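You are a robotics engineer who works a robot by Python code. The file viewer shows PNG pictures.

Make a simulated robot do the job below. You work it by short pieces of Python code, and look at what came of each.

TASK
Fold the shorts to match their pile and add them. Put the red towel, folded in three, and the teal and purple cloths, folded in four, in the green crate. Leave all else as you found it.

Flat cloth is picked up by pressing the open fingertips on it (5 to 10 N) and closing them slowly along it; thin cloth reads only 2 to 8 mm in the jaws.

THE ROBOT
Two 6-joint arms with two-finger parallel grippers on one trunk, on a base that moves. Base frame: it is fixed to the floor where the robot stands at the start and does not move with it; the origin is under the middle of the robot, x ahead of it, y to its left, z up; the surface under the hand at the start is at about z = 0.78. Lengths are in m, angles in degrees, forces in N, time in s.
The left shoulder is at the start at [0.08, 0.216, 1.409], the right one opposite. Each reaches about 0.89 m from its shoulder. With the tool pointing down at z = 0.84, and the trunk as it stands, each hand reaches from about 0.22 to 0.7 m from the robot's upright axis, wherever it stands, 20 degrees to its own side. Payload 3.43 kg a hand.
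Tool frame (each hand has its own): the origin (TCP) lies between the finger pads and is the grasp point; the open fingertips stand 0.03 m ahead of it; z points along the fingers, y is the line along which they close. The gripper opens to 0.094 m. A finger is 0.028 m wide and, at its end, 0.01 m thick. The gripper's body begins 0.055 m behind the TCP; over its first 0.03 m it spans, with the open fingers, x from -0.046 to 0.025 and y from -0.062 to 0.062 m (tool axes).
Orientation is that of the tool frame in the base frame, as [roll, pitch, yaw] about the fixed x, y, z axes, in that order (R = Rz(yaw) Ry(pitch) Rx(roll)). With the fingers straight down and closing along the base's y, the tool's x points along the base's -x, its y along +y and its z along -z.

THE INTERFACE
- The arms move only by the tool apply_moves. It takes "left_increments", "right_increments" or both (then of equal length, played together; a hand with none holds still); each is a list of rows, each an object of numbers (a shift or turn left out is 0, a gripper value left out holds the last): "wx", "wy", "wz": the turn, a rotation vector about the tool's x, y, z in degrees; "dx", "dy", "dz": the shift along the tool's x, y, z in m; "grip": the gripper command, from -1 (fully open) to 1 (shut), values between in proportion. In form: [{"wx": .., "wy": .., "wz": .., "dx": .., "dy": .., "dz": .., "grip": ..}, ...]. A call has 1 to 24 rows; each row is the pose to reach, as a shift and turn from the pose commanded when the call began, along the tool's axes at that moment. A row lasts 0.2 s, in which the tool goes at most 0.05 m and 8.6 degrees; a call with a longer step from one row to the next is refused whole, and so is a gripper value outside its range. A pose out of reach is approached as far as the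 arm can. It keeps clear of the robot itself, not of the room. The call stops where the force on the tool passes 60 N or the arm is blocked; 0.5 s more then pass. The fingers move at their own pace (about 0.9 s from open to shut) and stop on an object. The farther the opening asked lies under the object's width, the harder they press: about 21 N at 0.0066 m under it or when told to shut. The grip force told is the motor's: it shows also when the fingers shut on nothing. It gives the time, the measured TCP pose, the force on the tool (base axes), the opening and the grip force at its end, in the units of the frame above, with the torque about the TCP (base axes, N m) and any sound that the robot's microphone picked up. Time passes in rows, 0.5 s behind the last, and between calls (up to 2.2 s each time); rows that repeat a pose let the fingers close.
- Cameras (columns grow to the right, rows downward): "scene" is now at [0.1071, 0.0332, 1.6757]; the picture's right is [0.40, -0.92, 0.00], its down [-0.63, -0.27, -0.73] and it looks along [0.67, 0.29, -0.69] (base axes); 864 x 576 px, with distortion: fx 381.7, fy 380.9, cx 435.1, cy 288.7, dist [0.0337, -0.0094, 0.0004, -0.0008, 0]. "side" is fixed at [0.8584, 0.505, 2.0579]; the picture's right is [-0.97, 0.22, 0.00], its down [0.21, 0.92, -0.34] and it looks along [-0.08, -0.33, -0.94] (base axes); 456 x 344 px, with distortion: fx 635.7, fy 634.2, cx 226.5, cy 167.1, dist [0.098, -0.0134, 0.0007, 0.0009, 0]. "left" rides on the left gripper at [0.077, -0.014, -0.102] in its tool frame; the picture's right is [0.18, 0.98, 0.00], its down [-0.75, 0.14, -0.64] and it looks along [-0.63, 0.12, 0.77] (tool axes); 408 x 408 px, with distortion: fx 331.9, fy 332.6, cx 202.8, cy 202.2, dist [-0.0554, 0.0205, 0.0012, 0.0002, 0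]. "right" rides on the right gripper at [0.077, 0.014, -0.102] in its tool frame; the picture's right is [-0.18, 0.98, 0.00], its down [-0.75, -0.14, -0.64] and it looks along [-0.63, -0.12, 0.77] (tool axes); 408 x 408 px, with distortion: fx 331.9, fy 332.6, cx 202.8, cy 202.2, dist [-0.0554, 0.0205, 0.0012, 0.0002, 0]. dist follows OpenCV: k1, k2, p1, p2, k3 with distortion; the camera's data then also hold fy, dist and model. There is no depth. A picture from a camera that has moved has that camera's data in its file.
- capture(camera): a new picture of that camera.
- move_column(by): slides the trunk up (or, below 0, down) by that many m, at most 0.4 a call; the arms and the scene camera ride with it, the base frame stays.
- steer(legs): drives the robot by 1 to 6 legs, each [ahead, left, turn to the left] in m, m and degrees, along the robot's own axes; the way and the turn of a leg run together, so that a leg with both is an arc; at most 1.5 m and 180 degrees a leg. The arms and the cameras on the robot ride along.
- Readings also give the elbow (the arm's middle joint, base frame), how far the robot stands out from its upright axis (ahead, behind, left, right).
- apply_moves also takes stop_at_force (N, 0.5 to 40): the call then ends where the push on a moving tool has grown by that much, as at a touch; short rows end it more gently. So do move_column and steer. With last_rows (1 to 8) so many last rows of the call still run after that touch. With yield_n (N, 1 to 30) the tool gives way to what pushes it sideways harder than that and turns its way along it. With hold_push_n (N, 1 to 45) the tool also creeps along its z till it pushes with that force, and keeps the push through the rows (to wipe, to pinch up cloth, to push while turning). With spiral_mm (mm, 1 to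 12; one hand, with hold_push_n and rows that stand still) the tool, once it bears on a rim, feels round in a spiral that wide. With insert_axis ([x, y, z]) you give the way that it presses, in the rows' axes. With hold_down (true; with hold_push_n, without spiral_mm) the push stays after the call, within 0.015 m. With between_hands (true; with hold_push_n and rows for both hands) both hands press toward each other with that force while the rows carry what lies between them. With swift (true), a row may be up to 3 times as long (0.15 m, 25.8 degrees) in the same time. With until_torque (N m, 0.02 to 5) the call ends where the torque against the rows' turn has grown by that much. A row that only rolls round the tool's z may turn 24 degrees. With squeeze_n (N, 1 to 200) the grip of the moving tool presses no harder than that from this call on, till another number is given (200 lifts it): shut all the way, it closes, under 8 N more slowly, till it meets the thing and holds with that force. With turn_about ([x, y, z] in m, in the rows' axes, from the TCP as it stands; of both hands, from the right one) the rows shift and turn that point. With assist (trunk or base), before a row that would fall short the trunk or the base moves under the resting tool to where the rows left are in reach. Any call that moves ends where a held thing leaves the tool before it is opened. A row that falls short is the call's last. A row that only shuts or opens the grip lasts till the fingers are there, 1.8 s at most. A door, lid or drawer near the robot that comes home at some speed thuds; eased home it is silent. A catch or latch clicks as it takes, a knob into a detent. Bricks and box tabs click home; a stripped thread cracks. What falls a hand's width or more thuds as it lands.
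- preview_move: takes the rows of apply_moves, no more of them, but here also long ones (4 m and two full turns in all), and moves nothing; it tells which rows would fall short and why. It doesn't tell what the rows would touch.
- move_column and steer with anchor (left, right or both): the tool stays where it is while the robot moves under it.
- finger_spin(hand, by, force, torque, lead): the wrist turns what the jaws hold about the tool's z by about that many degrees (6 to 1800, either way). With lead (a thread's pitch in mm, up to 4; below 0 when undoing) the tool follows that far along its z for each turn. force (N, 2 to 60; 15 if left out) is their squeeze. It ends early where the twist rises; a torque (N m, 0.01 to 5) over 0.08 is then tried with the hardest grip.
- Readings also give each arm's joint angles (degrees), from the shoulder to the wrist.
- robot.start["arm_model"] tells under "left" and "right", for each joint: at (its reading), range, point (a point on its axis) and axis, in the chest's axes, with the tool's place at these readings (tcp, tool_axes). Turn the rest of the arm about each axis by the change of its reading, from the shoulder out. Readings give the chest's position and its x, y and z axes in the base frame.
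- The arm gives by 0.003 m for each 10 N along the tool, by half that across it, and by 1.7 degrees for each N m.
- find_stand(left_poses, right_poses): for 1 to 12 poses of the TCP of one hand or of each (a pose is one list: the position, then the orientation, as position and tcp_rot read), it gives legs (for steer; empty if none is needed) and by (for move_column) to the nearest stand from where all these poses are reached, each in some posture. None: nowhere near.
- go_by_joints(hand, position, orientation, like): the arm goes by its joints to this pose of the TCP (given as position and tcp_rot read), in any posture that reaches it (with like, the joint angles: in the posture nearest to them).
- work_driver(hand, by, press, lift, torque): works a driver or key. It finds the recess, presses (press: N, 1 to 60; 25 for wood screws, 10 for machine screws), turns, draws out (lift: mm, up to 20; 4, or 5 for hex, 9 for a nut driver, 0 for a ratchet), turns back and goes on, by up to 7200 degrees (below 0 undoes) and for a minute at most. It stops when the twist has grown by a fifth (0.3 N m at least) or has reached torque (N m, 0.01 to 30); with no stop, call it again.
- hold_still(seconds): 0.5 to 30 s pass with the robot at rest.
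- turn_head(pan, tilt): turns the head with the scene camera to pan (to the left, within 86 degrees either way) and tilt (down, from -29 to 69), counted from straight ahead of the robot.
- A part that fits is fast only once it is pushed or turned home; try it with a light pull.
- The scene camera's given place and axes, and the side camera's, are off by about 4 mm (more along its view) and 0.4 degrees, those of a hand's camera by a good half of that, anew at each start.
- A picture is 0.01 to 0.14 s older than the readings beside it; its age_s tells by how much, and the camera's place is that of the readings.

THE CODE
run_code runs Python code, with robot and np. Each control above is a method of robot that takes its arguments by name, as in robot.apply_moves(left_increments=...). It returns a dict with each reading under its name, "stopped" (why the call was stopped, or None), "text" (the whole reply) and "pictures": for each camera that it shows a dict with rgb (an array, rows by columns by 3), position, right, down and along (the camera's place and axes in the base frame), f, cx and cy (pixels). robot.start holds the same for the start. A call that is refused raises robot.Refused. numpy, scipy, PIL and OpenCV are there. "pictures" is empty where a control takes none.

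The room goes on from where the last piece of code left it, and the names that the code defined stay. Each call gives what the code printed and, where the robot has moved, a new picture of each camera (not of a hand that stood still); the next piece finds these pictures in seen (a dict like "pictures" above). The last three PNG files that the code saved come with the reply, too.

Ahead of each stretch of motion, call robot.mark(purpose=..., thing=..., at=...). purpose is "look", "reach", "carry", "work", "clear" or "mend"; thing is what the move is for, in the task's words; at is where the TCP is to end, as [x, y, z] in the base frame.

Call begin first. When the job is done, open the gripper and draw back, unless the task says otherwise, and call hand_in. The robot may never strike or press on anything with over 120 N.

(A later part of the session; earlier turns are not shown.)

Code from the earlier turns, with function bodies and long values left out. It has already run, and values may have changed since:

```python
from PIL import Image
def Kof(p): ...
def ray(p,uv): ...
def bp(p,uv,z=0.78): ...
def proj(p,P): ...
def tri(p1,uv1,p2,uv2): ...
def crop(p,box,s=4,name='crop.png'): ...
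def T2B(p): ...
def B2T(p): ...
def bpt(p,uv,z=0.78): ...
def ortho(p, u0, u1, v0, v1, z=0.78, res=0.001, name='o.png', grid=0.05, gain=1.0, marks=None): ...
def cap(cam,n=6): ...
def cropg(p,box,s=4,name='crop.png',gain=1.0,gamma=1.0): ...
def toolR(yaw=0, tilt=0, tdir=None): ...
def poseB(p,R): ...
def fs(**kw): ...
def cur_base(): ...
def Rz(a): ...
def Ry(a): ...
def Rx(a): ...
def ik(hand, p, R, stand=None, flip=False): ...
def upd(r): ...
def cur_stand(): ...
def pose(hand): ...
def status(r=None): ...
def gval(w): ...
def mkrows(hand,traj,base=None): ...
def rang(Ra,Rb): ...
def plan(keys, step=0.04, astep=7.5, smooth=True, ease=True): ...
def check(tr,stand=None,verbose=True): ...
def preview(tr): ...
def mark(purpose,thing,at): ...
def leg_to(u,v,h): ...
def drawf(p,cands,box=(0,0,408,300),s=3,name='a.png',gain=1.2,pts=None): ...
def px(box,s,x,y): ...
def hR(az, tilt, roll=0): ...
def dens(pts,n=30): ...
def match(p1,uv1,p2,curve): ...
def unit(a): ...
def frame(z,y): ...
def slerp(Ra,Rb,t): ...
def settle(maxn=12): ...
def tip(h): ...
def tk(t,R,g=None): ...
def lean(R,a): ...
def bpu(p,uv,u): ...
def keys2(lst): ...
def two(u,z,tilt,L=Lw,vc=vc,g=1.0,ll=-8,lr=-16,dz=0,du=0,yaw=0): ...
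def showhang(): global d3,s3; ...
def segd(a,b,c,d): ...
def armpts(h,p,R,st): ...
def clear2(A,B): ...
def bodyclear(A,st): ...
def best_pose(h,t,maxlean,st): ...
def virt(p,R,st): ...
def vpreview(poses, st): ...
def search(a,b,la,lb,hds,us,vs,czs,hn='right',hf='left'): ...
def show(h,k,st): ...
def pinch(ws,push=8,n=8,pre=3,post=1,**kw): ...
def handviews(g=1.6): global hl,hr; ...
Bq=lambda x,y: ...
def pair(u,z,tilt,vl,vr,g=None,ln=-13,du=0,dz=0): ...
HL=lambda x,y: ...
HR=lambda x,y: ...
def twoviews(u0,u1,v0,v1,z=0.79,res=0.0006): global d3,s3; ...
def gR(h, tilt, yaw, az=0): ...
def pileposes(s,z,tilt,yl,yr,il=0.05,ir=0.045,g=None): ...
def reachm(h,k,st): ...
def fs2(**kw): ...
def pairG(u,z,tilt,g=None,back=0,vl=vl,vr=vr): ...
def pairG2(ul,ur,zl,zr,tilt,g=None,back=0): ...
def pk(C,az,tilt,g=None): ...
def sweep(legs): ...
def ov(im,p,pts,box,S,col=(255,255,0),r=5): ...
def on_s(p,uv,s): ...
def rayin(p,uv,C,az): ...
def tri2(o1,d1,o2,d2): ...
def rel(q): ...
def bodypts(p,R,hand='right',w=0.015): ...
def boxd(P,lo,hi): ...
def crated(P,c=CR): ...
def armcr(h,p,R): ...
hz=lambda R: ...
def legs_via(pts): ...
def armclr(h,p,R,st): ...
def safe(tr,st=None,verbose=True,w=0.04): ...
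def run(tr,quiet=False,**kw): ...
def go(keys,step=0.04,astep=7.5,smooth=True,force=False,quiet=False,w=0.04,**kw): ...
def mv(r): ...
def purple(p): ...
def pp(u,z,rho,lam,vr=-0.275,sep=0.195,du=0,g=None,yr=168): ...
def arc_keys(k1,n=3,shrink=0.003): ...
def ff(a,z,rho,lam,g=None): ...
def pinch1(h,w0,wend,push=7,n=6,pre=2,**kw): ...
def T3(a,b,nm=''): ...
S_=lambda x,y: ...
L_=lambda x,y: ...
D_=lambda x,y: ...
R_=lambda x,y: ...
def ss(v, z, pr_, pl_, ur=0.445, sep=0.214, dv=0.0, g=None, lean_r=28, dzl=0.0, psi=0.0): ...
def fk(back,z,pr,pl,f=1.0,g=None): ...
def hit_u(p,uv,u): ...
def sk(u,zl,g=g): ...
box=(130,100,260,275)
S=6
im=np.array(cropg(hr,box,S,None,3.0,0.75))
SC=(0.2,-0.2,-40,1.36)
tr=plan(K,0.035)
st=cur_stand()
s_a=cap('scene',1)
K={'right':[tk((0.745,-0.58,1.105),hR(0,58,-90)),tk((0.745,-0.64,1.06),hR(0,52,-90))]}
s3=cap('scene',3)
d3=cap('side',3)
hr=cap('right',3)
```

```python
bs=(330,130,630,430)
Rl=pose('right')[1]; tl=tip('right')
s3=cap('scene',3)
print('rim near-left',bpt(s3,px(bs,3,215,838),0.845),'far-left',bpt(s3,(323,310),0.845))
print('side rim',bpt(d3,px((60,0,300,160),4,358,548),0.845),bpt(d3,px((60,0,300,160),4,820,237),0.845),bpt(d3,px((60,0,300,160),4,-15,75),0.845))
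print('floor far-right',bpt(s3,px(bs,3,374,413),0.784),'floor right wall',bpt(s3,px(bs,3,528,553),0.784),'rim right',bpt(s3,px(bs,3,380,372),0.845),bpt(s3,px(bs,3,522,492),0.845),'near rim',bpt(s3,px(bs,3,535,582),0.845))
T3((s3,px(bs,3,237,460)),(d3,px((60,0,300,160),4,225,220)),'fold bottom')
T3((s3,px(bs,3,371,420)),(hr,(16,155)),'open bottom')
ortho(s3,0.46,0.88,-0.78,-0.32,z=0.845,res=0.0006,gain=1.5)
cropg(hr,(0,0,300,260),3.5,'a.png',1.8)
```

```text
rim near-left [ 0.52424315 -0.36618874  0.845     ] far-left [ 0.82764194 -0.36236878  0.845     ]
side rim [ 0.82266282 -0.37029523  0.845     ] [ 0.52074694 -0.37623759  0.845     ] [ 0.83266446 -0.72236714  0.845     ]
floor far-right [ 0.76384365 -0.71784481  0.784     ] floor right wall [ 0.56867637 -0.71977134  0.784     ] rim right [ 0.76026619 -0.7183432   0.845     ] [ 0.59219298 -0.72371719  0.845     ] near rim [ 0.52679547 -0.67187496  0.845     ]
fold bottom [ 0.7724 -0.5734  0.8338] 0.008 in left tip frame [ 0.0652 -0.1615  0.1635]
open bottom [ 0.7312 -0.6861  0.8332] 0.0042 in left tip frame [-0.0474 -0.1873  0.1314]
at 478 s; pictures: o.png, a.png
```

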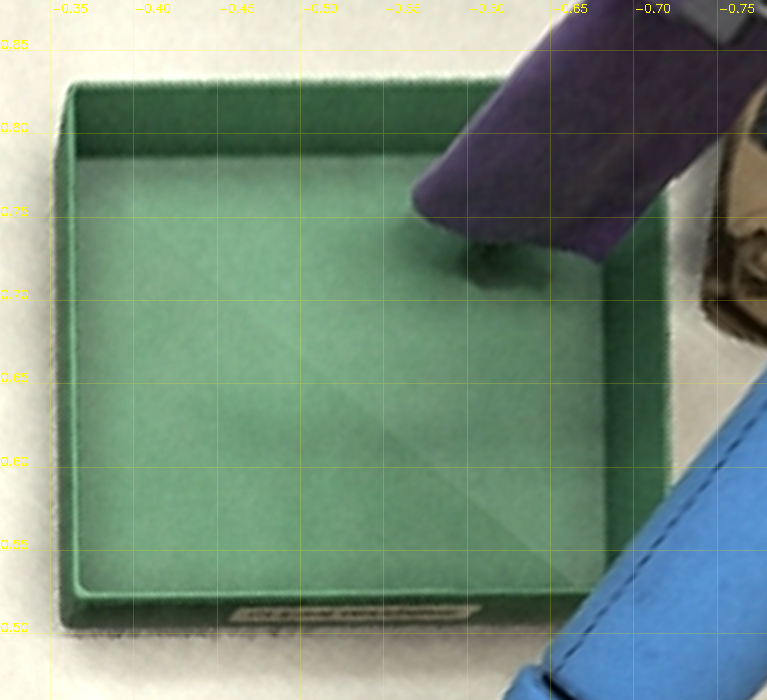

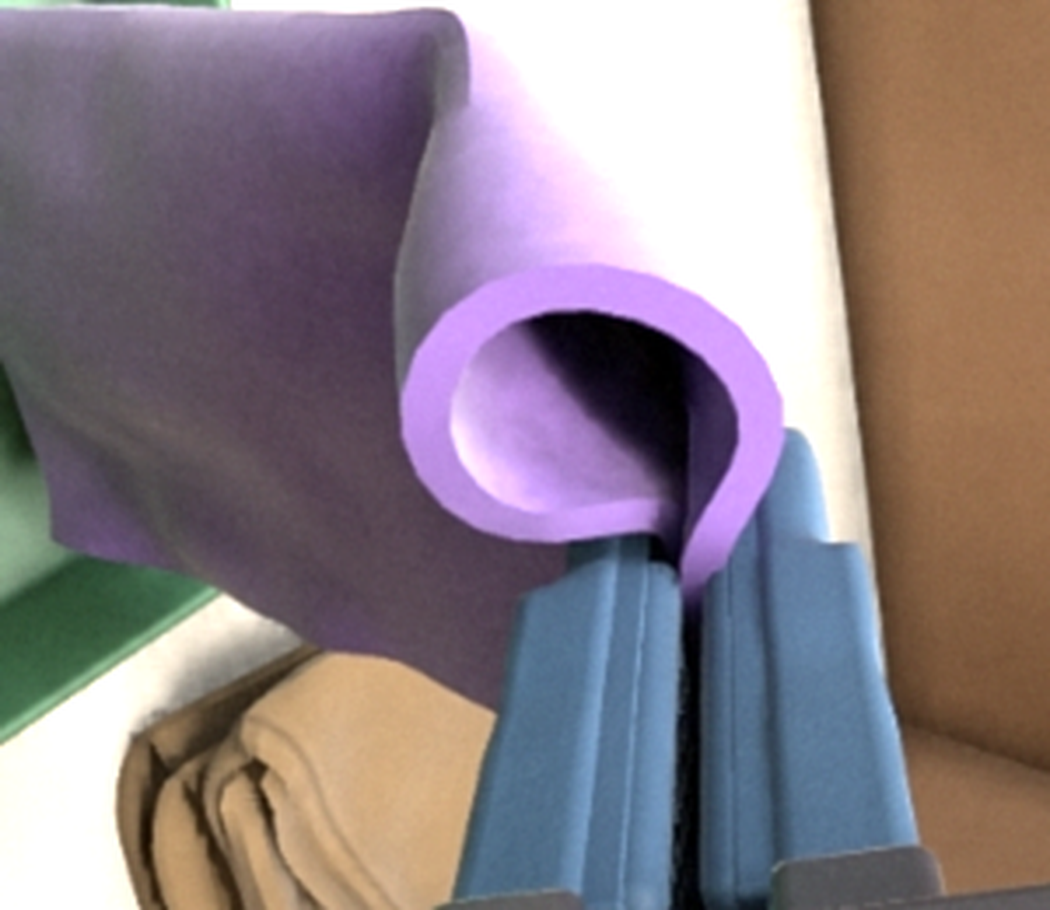

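```python
v=-0.642
K={'right':[tk((0.735,v,1.022),hR(0,46,-90)),tk((0.70,v,1.0),hR(0,42,-90)),tk((0.635,v,0.985),hR(0,38,-90)),tk((0.575,v,0.968),hR(0,34,-90)),tk((0.548,v,0.94),hR(0,27,-90))]}
tr=plan(K,0.025); check(tr); print(safe(tr,w=0.007))
mark('work','purple cloth: lay its lower half in the green crate',(0.535,v,0.967))
r=go(K,0.025,w=0.007)
twoviews(0.48,0.86,-0.76,-0.50,z=0.79,res=0.0005)
hr=cap('right',3); cropg(hr,(0,0,408,280),3,'a.png',1.6)
```

```text
right rows 10 min margin 14.6 at 9 q [  -3.    8.    0.  115.   16. -100.   59.] max dq 4 elbow zmin 1.01
right arm-crate 0.278 arm-table 0.310 body-crate 0.156 finger-crate 0.090 body-table 0.208 umax 0.750
arm-arm 0.429 hand-hand 0.295
True
left [ 0.8186 -0.2293  0.9757] z-axis [ 0.35 -0.38 -0.85] y [ 0.34 -0.8   0.5 ] open 0.0358 gf 0.0 F [-1.4 -2.7 -0.9] q [28.2, 3.0, 0.0, 121.7, 18.0, -98.0, -136.4]
right [ 0.5348 -0.6426  0.9661] z-axis [ 0.45 -0.   -0.89] y [ 0.89 -0.    0.45] open 0.007 gf 20.7 F [-0.5 -2.4 -1.2] q [-2.8, 8.3, 0.0, 114.7, 15.9, -100.2, 59.4]
stand [  0.215  -0.201 -39.441   1.36 ] t 480.5 stopped None
EXTRA ["right joints allow a turn about the tool's z of: [110.0, -230.0]", 'stops so far: 2']
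at 481 s; pictures: scene, right, side, o.png, a.png
```

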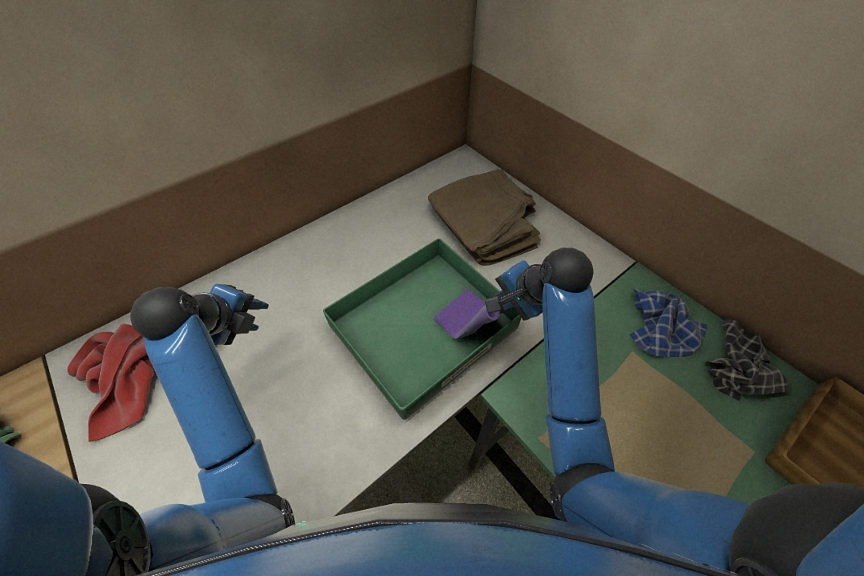

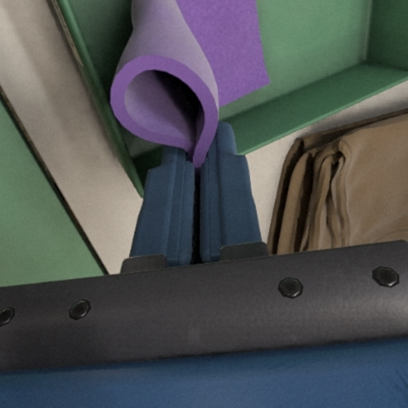

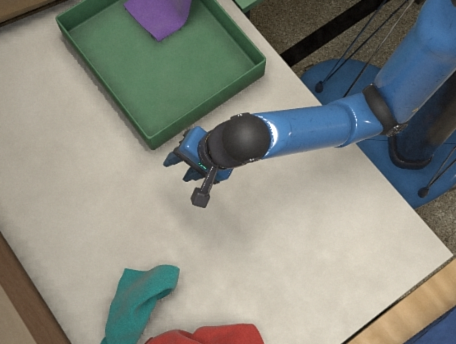

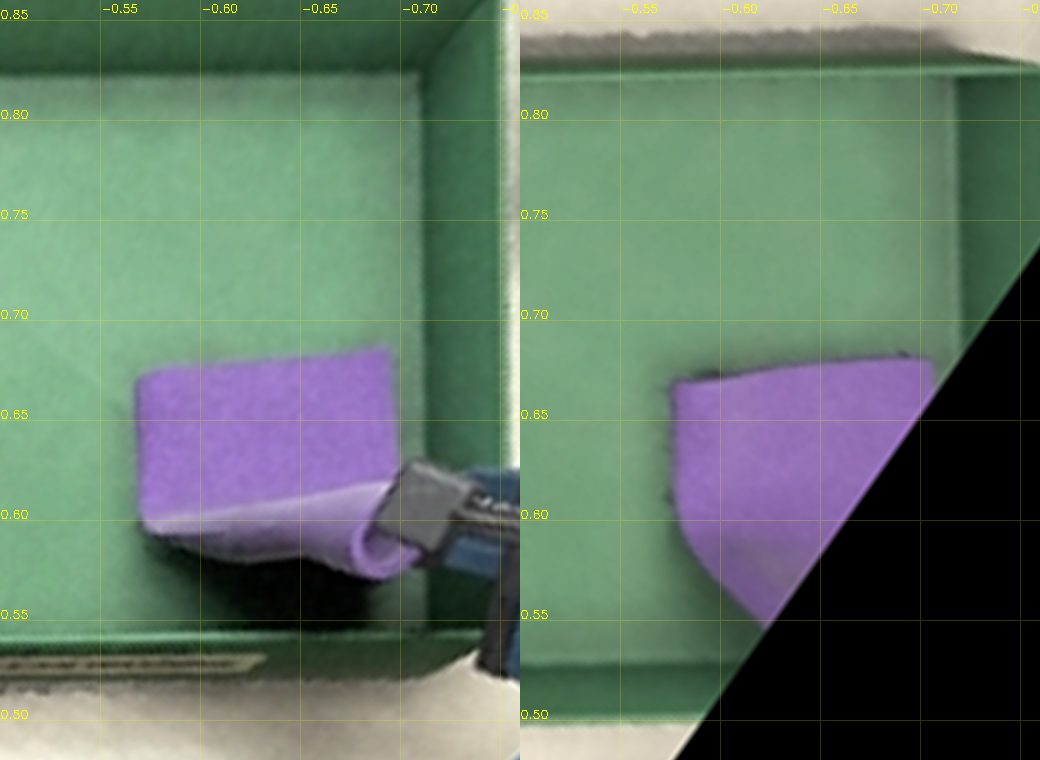

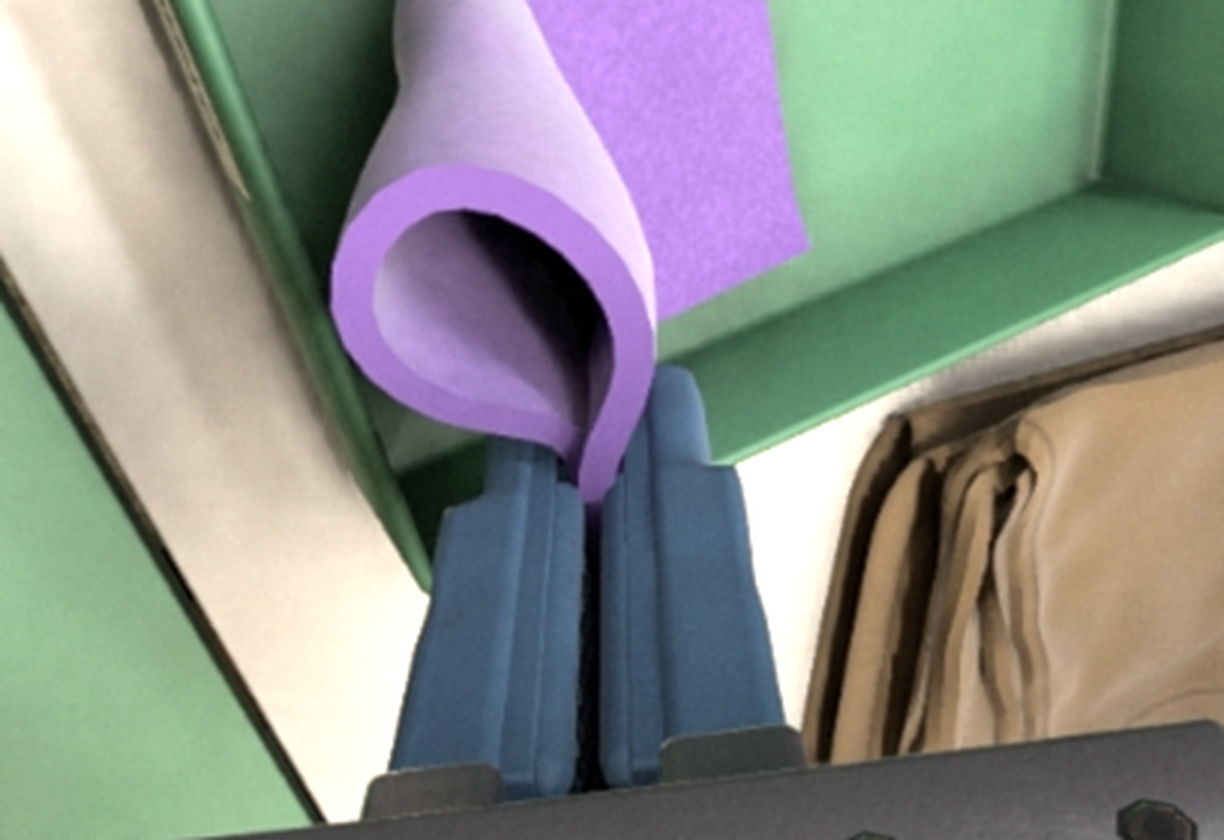

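```python
print(bpt(hr,(810/3,246/3),0.791),bpt(hr,(768/3,2),0.791),bpt(hr,(660/3,320/3),0.791))
v=-0.640
K={'right':[tk((0.553,v-0.001,0.905),hR(0,15,-90)),tk((0.585,v,0.883),hR(0,5,-90)),tk((0.62,v,0.853),hR(0,-1,-90)),tk((0.643,v,0.823),hR(2,-5,-90)),tk((0.649,v,0.804),hR(2,-5,-90))]}
tr=plan(K,0.02); check(tr); print(safe(tr,w=0.007))
mark('work','purple cloth: second fold, in the green crate',(0.651,v,0.834))
r=go(K,0.02,w=0.007)
twoviews(0.48,0.86,-0.76,-0.50,z=0.795,res=0.0005)
hr=cap('right',3); cropg(hr,(0,0,408,280),3,'a.png',1.6)
```

```text
[ 0.69020953 -0.69451595  0.791     ] [ 0.68126914 -0.62042857  0.791     ] [ 0.63126216 -0.69944657  0.791     ]
right rows 10 min margin 8.5 at 3 q [ -11.   21.    0.   91.    3. -107.   63.] max dq 10 elbow zmin 1.01
right arm-crate 0.211 arm-table 0.258 body-crate 0.056 finger-crate 0.055 body-table 0.103 umax 0.725
arm-arm 0.418 hand-hand 0.288
True
left [ 0.8187 -0.2293  0.9756] z-axis [ 0.35 -0.38 -0.85] y [ 0.34 -0.8   0.5 ] open 0.0358 gf 0.0 F [-1.3 -1.6 -0.2] q [28.2, 3.0, 0.0, 121.7, 18.0, -98.0, -136.4]
right [ 0.6522 -0.6395  0.834 ] z-axis [-0.09 -0.   -1.  ] y [ 1.    0.04 -0.09] open 0.007 gf 21.3 F [-0.5 -1.3  2.4] q [-16.8, 40.2, 0.0, 44.1, -2.2, -88.9, 65.4]
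stand [  0.216  -0.201 -39.441   1.36 ] t 483.2 stopped None
EXTRA ["right joints allow a turn about the tool's z of: [100.0, -230.0]", 'stops so far: 2']
at 483 s; pictures: scene, right, side, o.png, a.png
```

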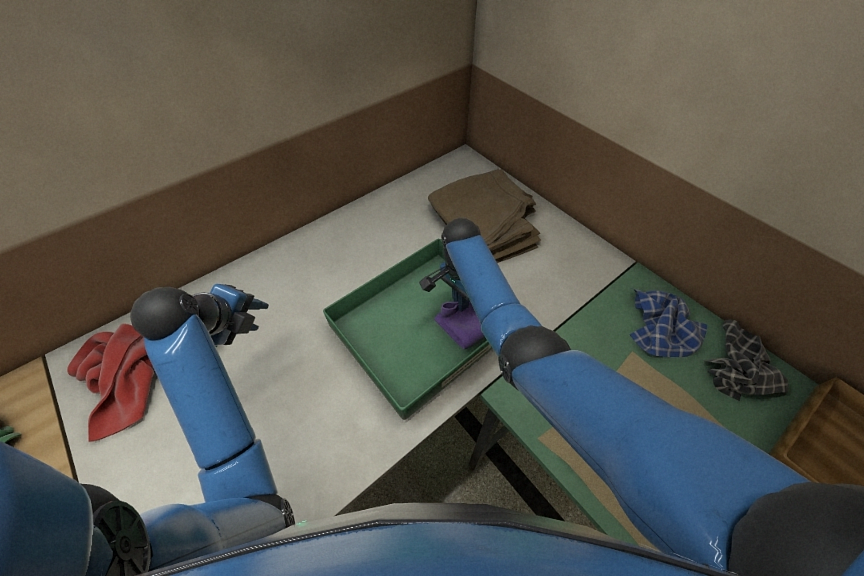

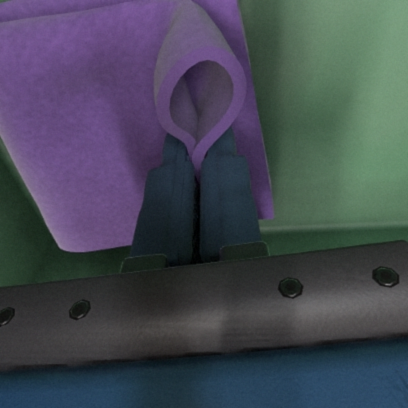

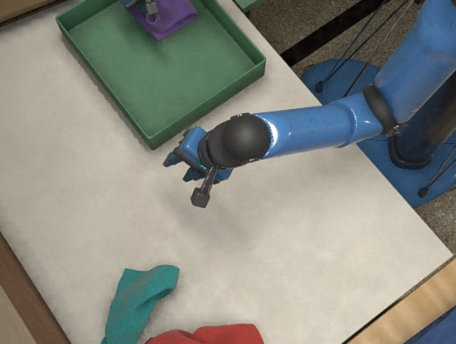

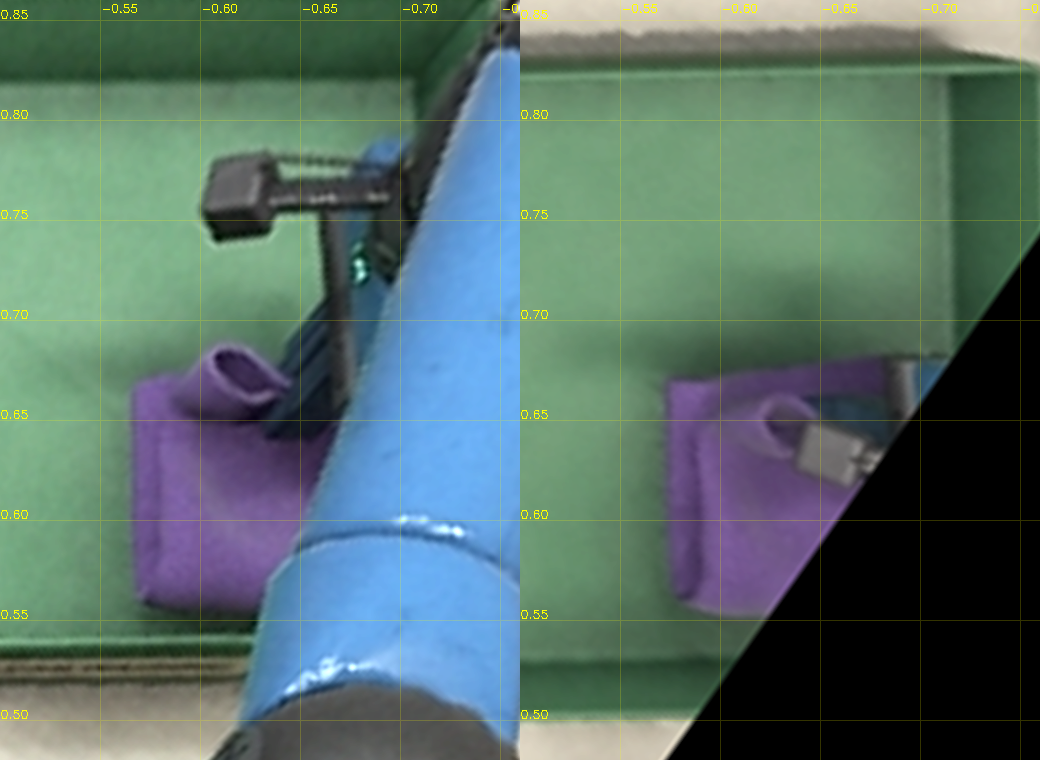

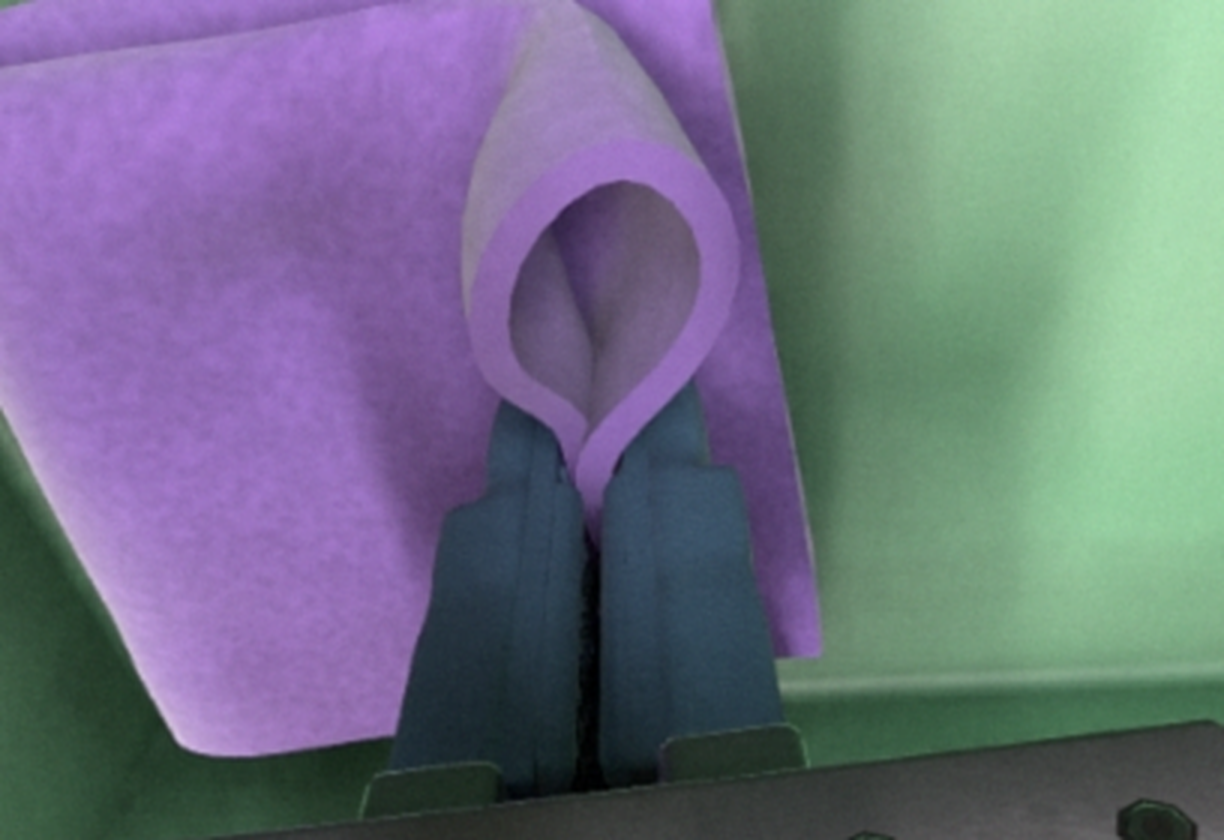

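```python
for nm,uv,z in [('low far right',(820,655),0.791),('low far mid',(712,2),0.791),('top right near',(200,755),0.805),('top right mid',(395,738),0.802),('top left',(0,68),0.803),('top left2',(380,3),0.803),('fold',(0,410),0.805),('wall foot',(1000,685),0.784)]:
    print(nm,bpt(hr,(uv[0]/3,uv[1]/3),z).round(4))
ortho(hr,0.52,0.72,-0.74,-0.54,z=0.8,res=0.0003,gain=1.5,grid=0.02)
```

```text
low far right [ 0.681 -0.698  0.791]
low far mid [ 0.6693 -0.5837  0.791 ]
top right near [ 0.5509 -0.7056  0.805 ]
top right mid [ 0.5941 -0.7055  0.802 ]
top left [ 0.5787 -0.5762  0.803 ]
top left2 [ 0.6305 -0.5765  0.803 ]
fold [ 0.5524 -0.6224  0.805 ]
wall foot [ 0.7182 -0.7156  0.784 ]
at 483 s; pictures: o.png
```

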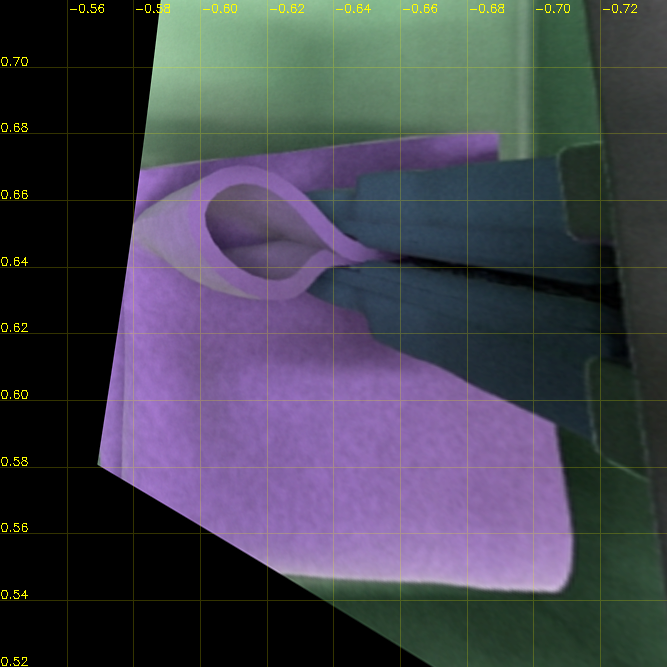

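```python
Rv=hR(2,-5,-90); g=gval(0.072)
mark('clear','purple cloth',(0.61,-0.58,0.97))
rows=[tk((0.649,-0.637,0.804),Rv),tk((0.649,-0.634,0.804),Rv),tk((0.650,-0.634,0.805),Rv,g),tk((0.651,-0.634,0.806),Rv,g),tk((0.652,-0.634,0.807),Rv,g),tk((0.654,-0.634,0.810),Rv,g),tk((0.657,-0.634,0.818),Rv,g),tk((0.66,-0.634,0.832),hR(2,-3,-90),g),tk((0.662,-0.633,0.855),hR(2,1,-90),g),tk((0.662,-0.63,0.885),hR(2,8,-90),g),tk((0.662,-0.615,0.915),hR(2,15,-90),g),tk((0.662,-0.59,0.94),hR(2,22,-90),g),tk((0.662,-0.57,0.95),hR(2,26,-90),g)]
tr={'right':rows}; check(tr); print(safe(tr,w=0.072))
r=run(tr)
twoviews(0.48,0.86,-0.76,-0.50,z=0.795,res=0.0005)
hr=cap('right',3); cropg(hr,(0,0,408,280),3,'a.png',1.6)
```

```text
right rows 13 min margin 15.8 at 10 q [-16.  26.   0.  86.   6. -99.  66.] max dq 13 elbow zmin 1.03
right arm-crate 0.212 arm-table 0.258 body-crate 0.058 finger-crate 0.071 body-table 0.103 umax 0.733
arm-arm 0.381 hand-hand 0.240
True
left [ 0.8188 -0.2295  0.9756] z-axis [ 0.35 -0.38 -0.85] y [ 0.34 -0.8   0.5 ] open 0.0358 gf 0.1 F [-1.6 -2.2 -0.2] q [28.2, 3.0, 0.0, 121.7, 18.0, -98.0, -136.4]
right [ 0.6481 -0.5703  0.9765] z-axis [ 0.44  0.02 -0.9 ] y [0.9  0.03 0.44] open 0.072 gf 0.0 F [-0.3 -1.9 -1.3] q [-19.0, 19.0, 0.0, 101.9, 9.8, -96.1, 70.8]
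stand [  0.216  -0.201 -39.447   1.36 ] t 486.4 stopped None
EXTRA ["right joints allow a turn about the tool's z of: [100.0, -240.0]", 'stops so far: 2']
at 486 s; pictures: scene, right, side, o.png, a.png
```

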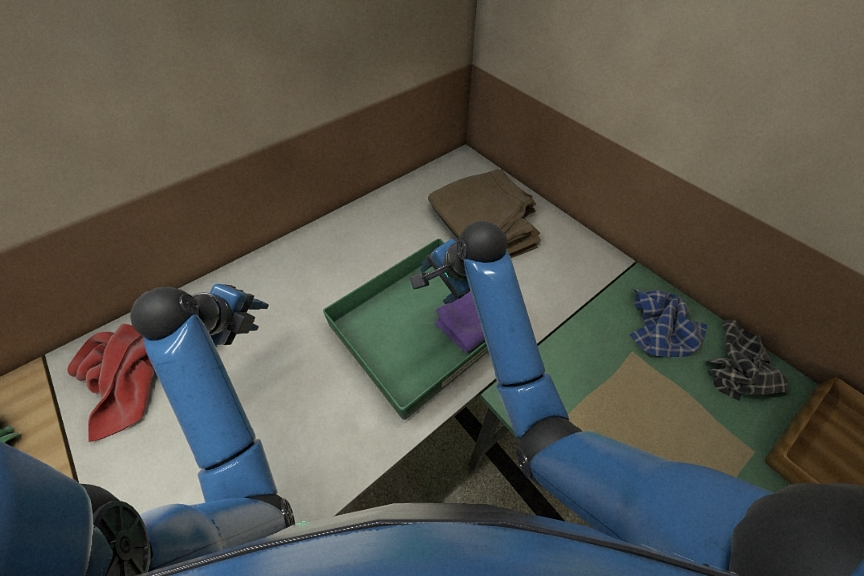

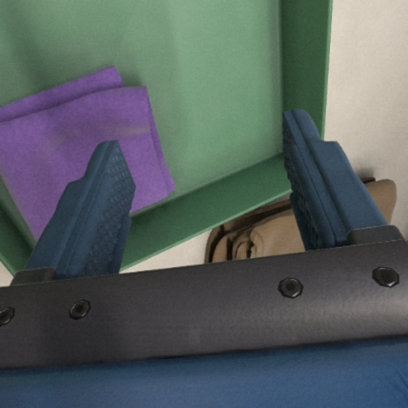

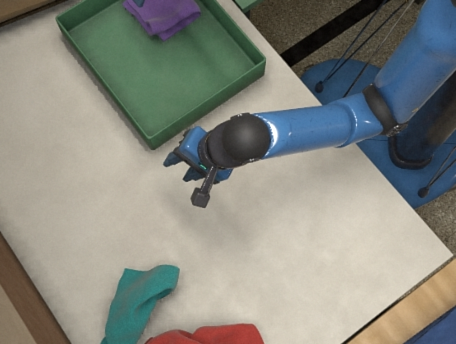

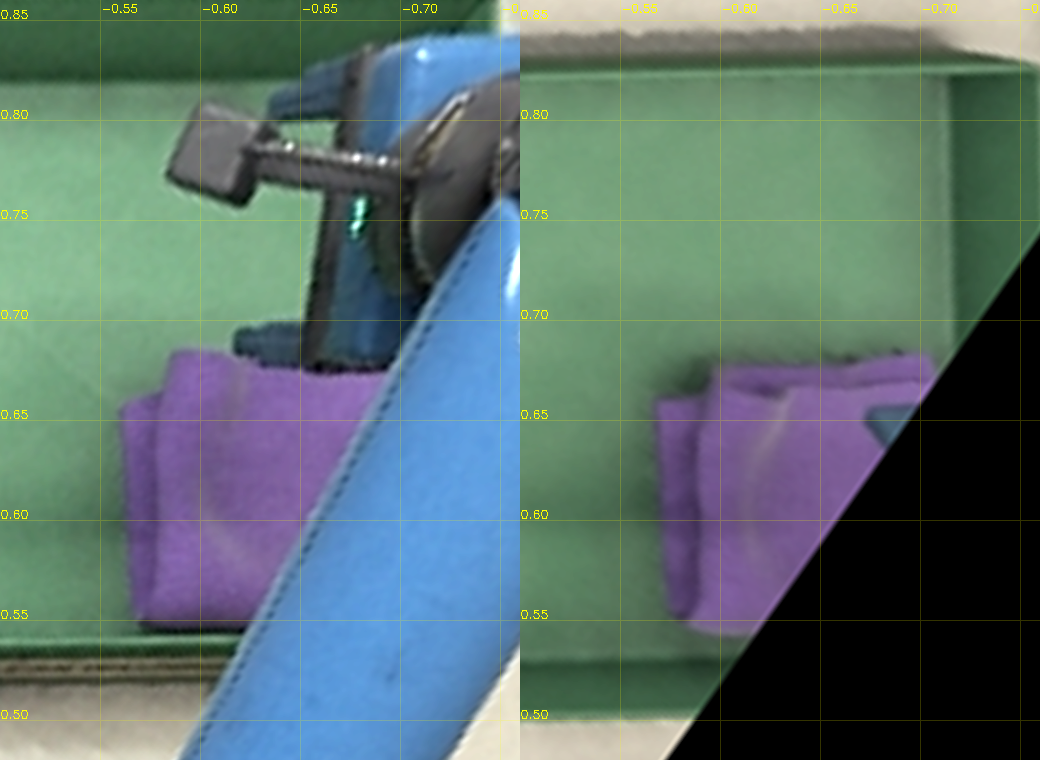

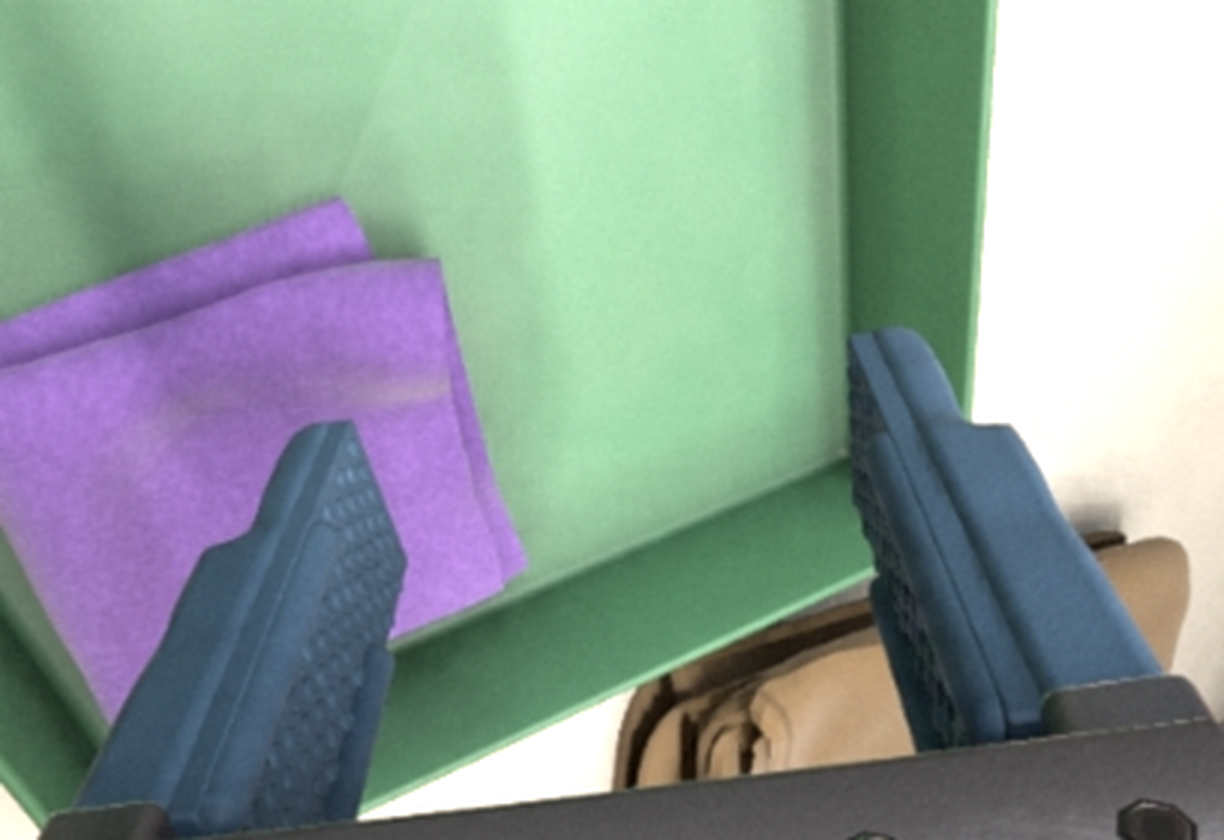

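```python
ortho(hr,0.52,0.72,-0.74,-0.54,z=0.797,res=0.0003,gain=1.5,grid=0.02)
s3=cap('scene',6); d3=cap('side',6); hl=cap('left',2)
cropg(s3,(50,300,200,460),6,'a.png',1.8); cropg(d3,(80,240,290,344),5,'b.png',1.4)
```

```text
at 486 s; pictures: o.png, a.png, b.png
```

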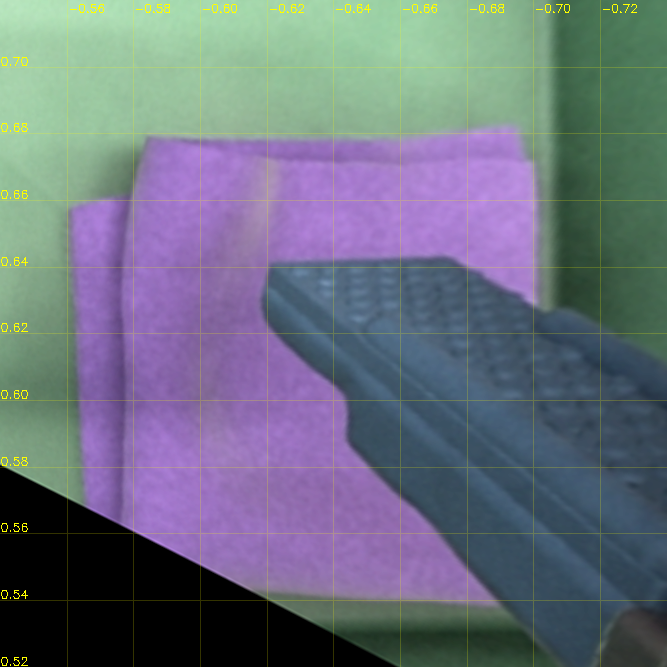

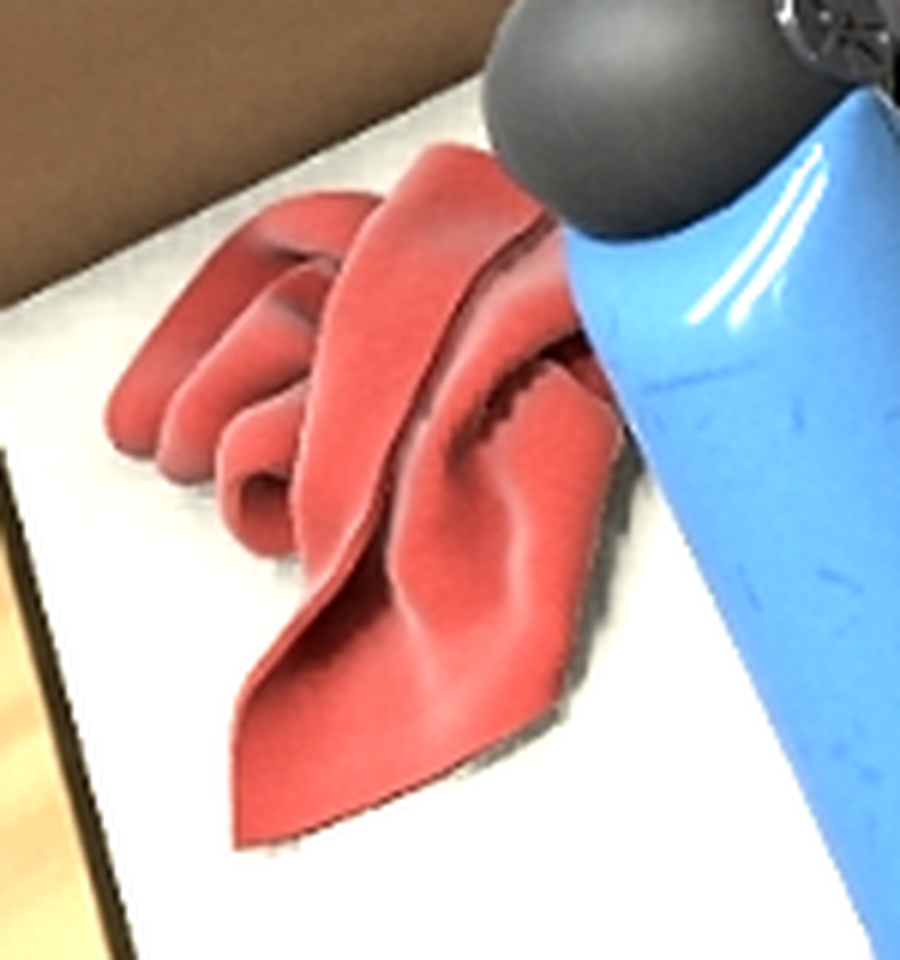

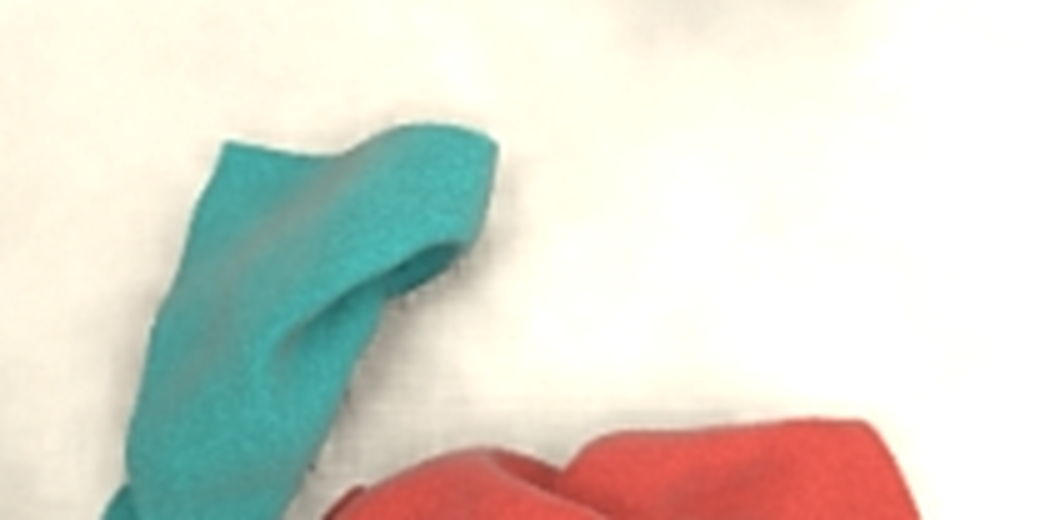

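```python
b=(50,300,200,460)
for q in [(235,848),(555,705),(240,700)]: print(bpt(s3,px(b,6,*q),0.784).round(4))
for S_ in [(0.18,-0.18,0),(0.17,-0.19,0),(0.19,-0.17,5),(0.17,-0.17,0)]:
    print(S_,sweep([leg_to(*S_)]))
ST=(0.18,-0.18,0,1.36)
for az in (-30,-15,0,15):
    for roll in (180,0):
        k=tk((0.92,0.135,0.785),hR(az,40,roll)); a=reachm('left',k,ST); print(az,roll,round(a[0],3),round(a[1],1),ik('left',k[0],k[1],ST)[0].round(0))
```

```text
[0.8946 0.1493 0.784 ]
[0.8768 0.0541 0.784 ]
[0.948  0.1365 0.784 ]
(0.18, -0.18, 0) (array([0.081, 0.088, 0.247, 0.32 ]), array([ 0.18, -0.18, -0.  ]))
(0.17, -0.19, 0) (array([0.081, 0.099, 0.247, 0.319]), array([ 0.17, -0.19, -0.  ]))
(0.19, -0.17, 5) (array([0.078, 0.076, 0.246, 0.32 ]), array([ 0.19, -0.17,  5.  ]))
(0.17, -0.17, 0) (array([0.088, 0.086, 0.247, 0.32 ]), array([ 0.17, -0.17, -0.  ]))
-30 180 -0.0 15.7 [ 18.  46.   0.  18.  44. -44. 105.]
-30 0 -0.0 15.7 [ 18.  46.   0.  18.  44. -44. -75.]
-15 180 0.02 37.4 [ 15.  34.   0.  41.  28. -43. 135.]
-15 0 0.02 39.0 [ 15.  34.   0.  41.  28. -43. -45.]
0 180 0.031 9.2 [ 11.  30.   0.  48.  11. -39. 163.]
0 0 0.031 45.8 [ 11.  30.   0.  48.  11. -39. -17.]
15 180 0.032 5.0 [   7.   30.    0.   48.   -9.  -39. -167.]
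15 0 0.032 46.2 [  7.  30.   0.  48.  -9. -39.  13.]
at 486 s; pictures: none, as the robot has not moved
```

```python
s_old=s3
mark('reach','red towel: its free corner',(0.72,0.19,0.97))
r=mv(robot.steer(legs=[leg_to(0.19,-0.18,0)])); status(r)
s3=cap('scene',6); hl=cap('left',4); hr=cap('right',4); d3=cap('side',4)
cropg(s3,(230,130,470,330),5,'a.png',1.7); cropg(hl,(0,0,408,280),3,'b.png',1.3); cropg(hr,(0,0,408,280),3,'c.png',1.3)
```

```text
left [0.6703 0.1849 0.9755] z-axis [ 0.52 -0.07 -0.85] y [ 0.77 -0.4   0.5 ] open 0.0358 gf 0.0 F [-0.1 -3.2 -0.2] q [28.2, 3.0, 0.0, 121.7, 18.0, -98.0, -136.4]
right [ 0.7582 -0.1863  0.9767] z-axis [ 0.33  0.3  -0.9 ] y [0.67 0.6  0.44] open 0.072 gf 0.1 F [ 0.9 -1.7  0.1] q [-19.0, 19.0, 0.0, 101.9, 9.8, -96.2, 70.8]
stand [ 0.19  -0.18   0.491  1.36 ] t 488.9 stopped None
EXTRA ['stops so far: 2']
at 489 s; pictures: scene, right, left, side, a.png, b.png, c.png
```

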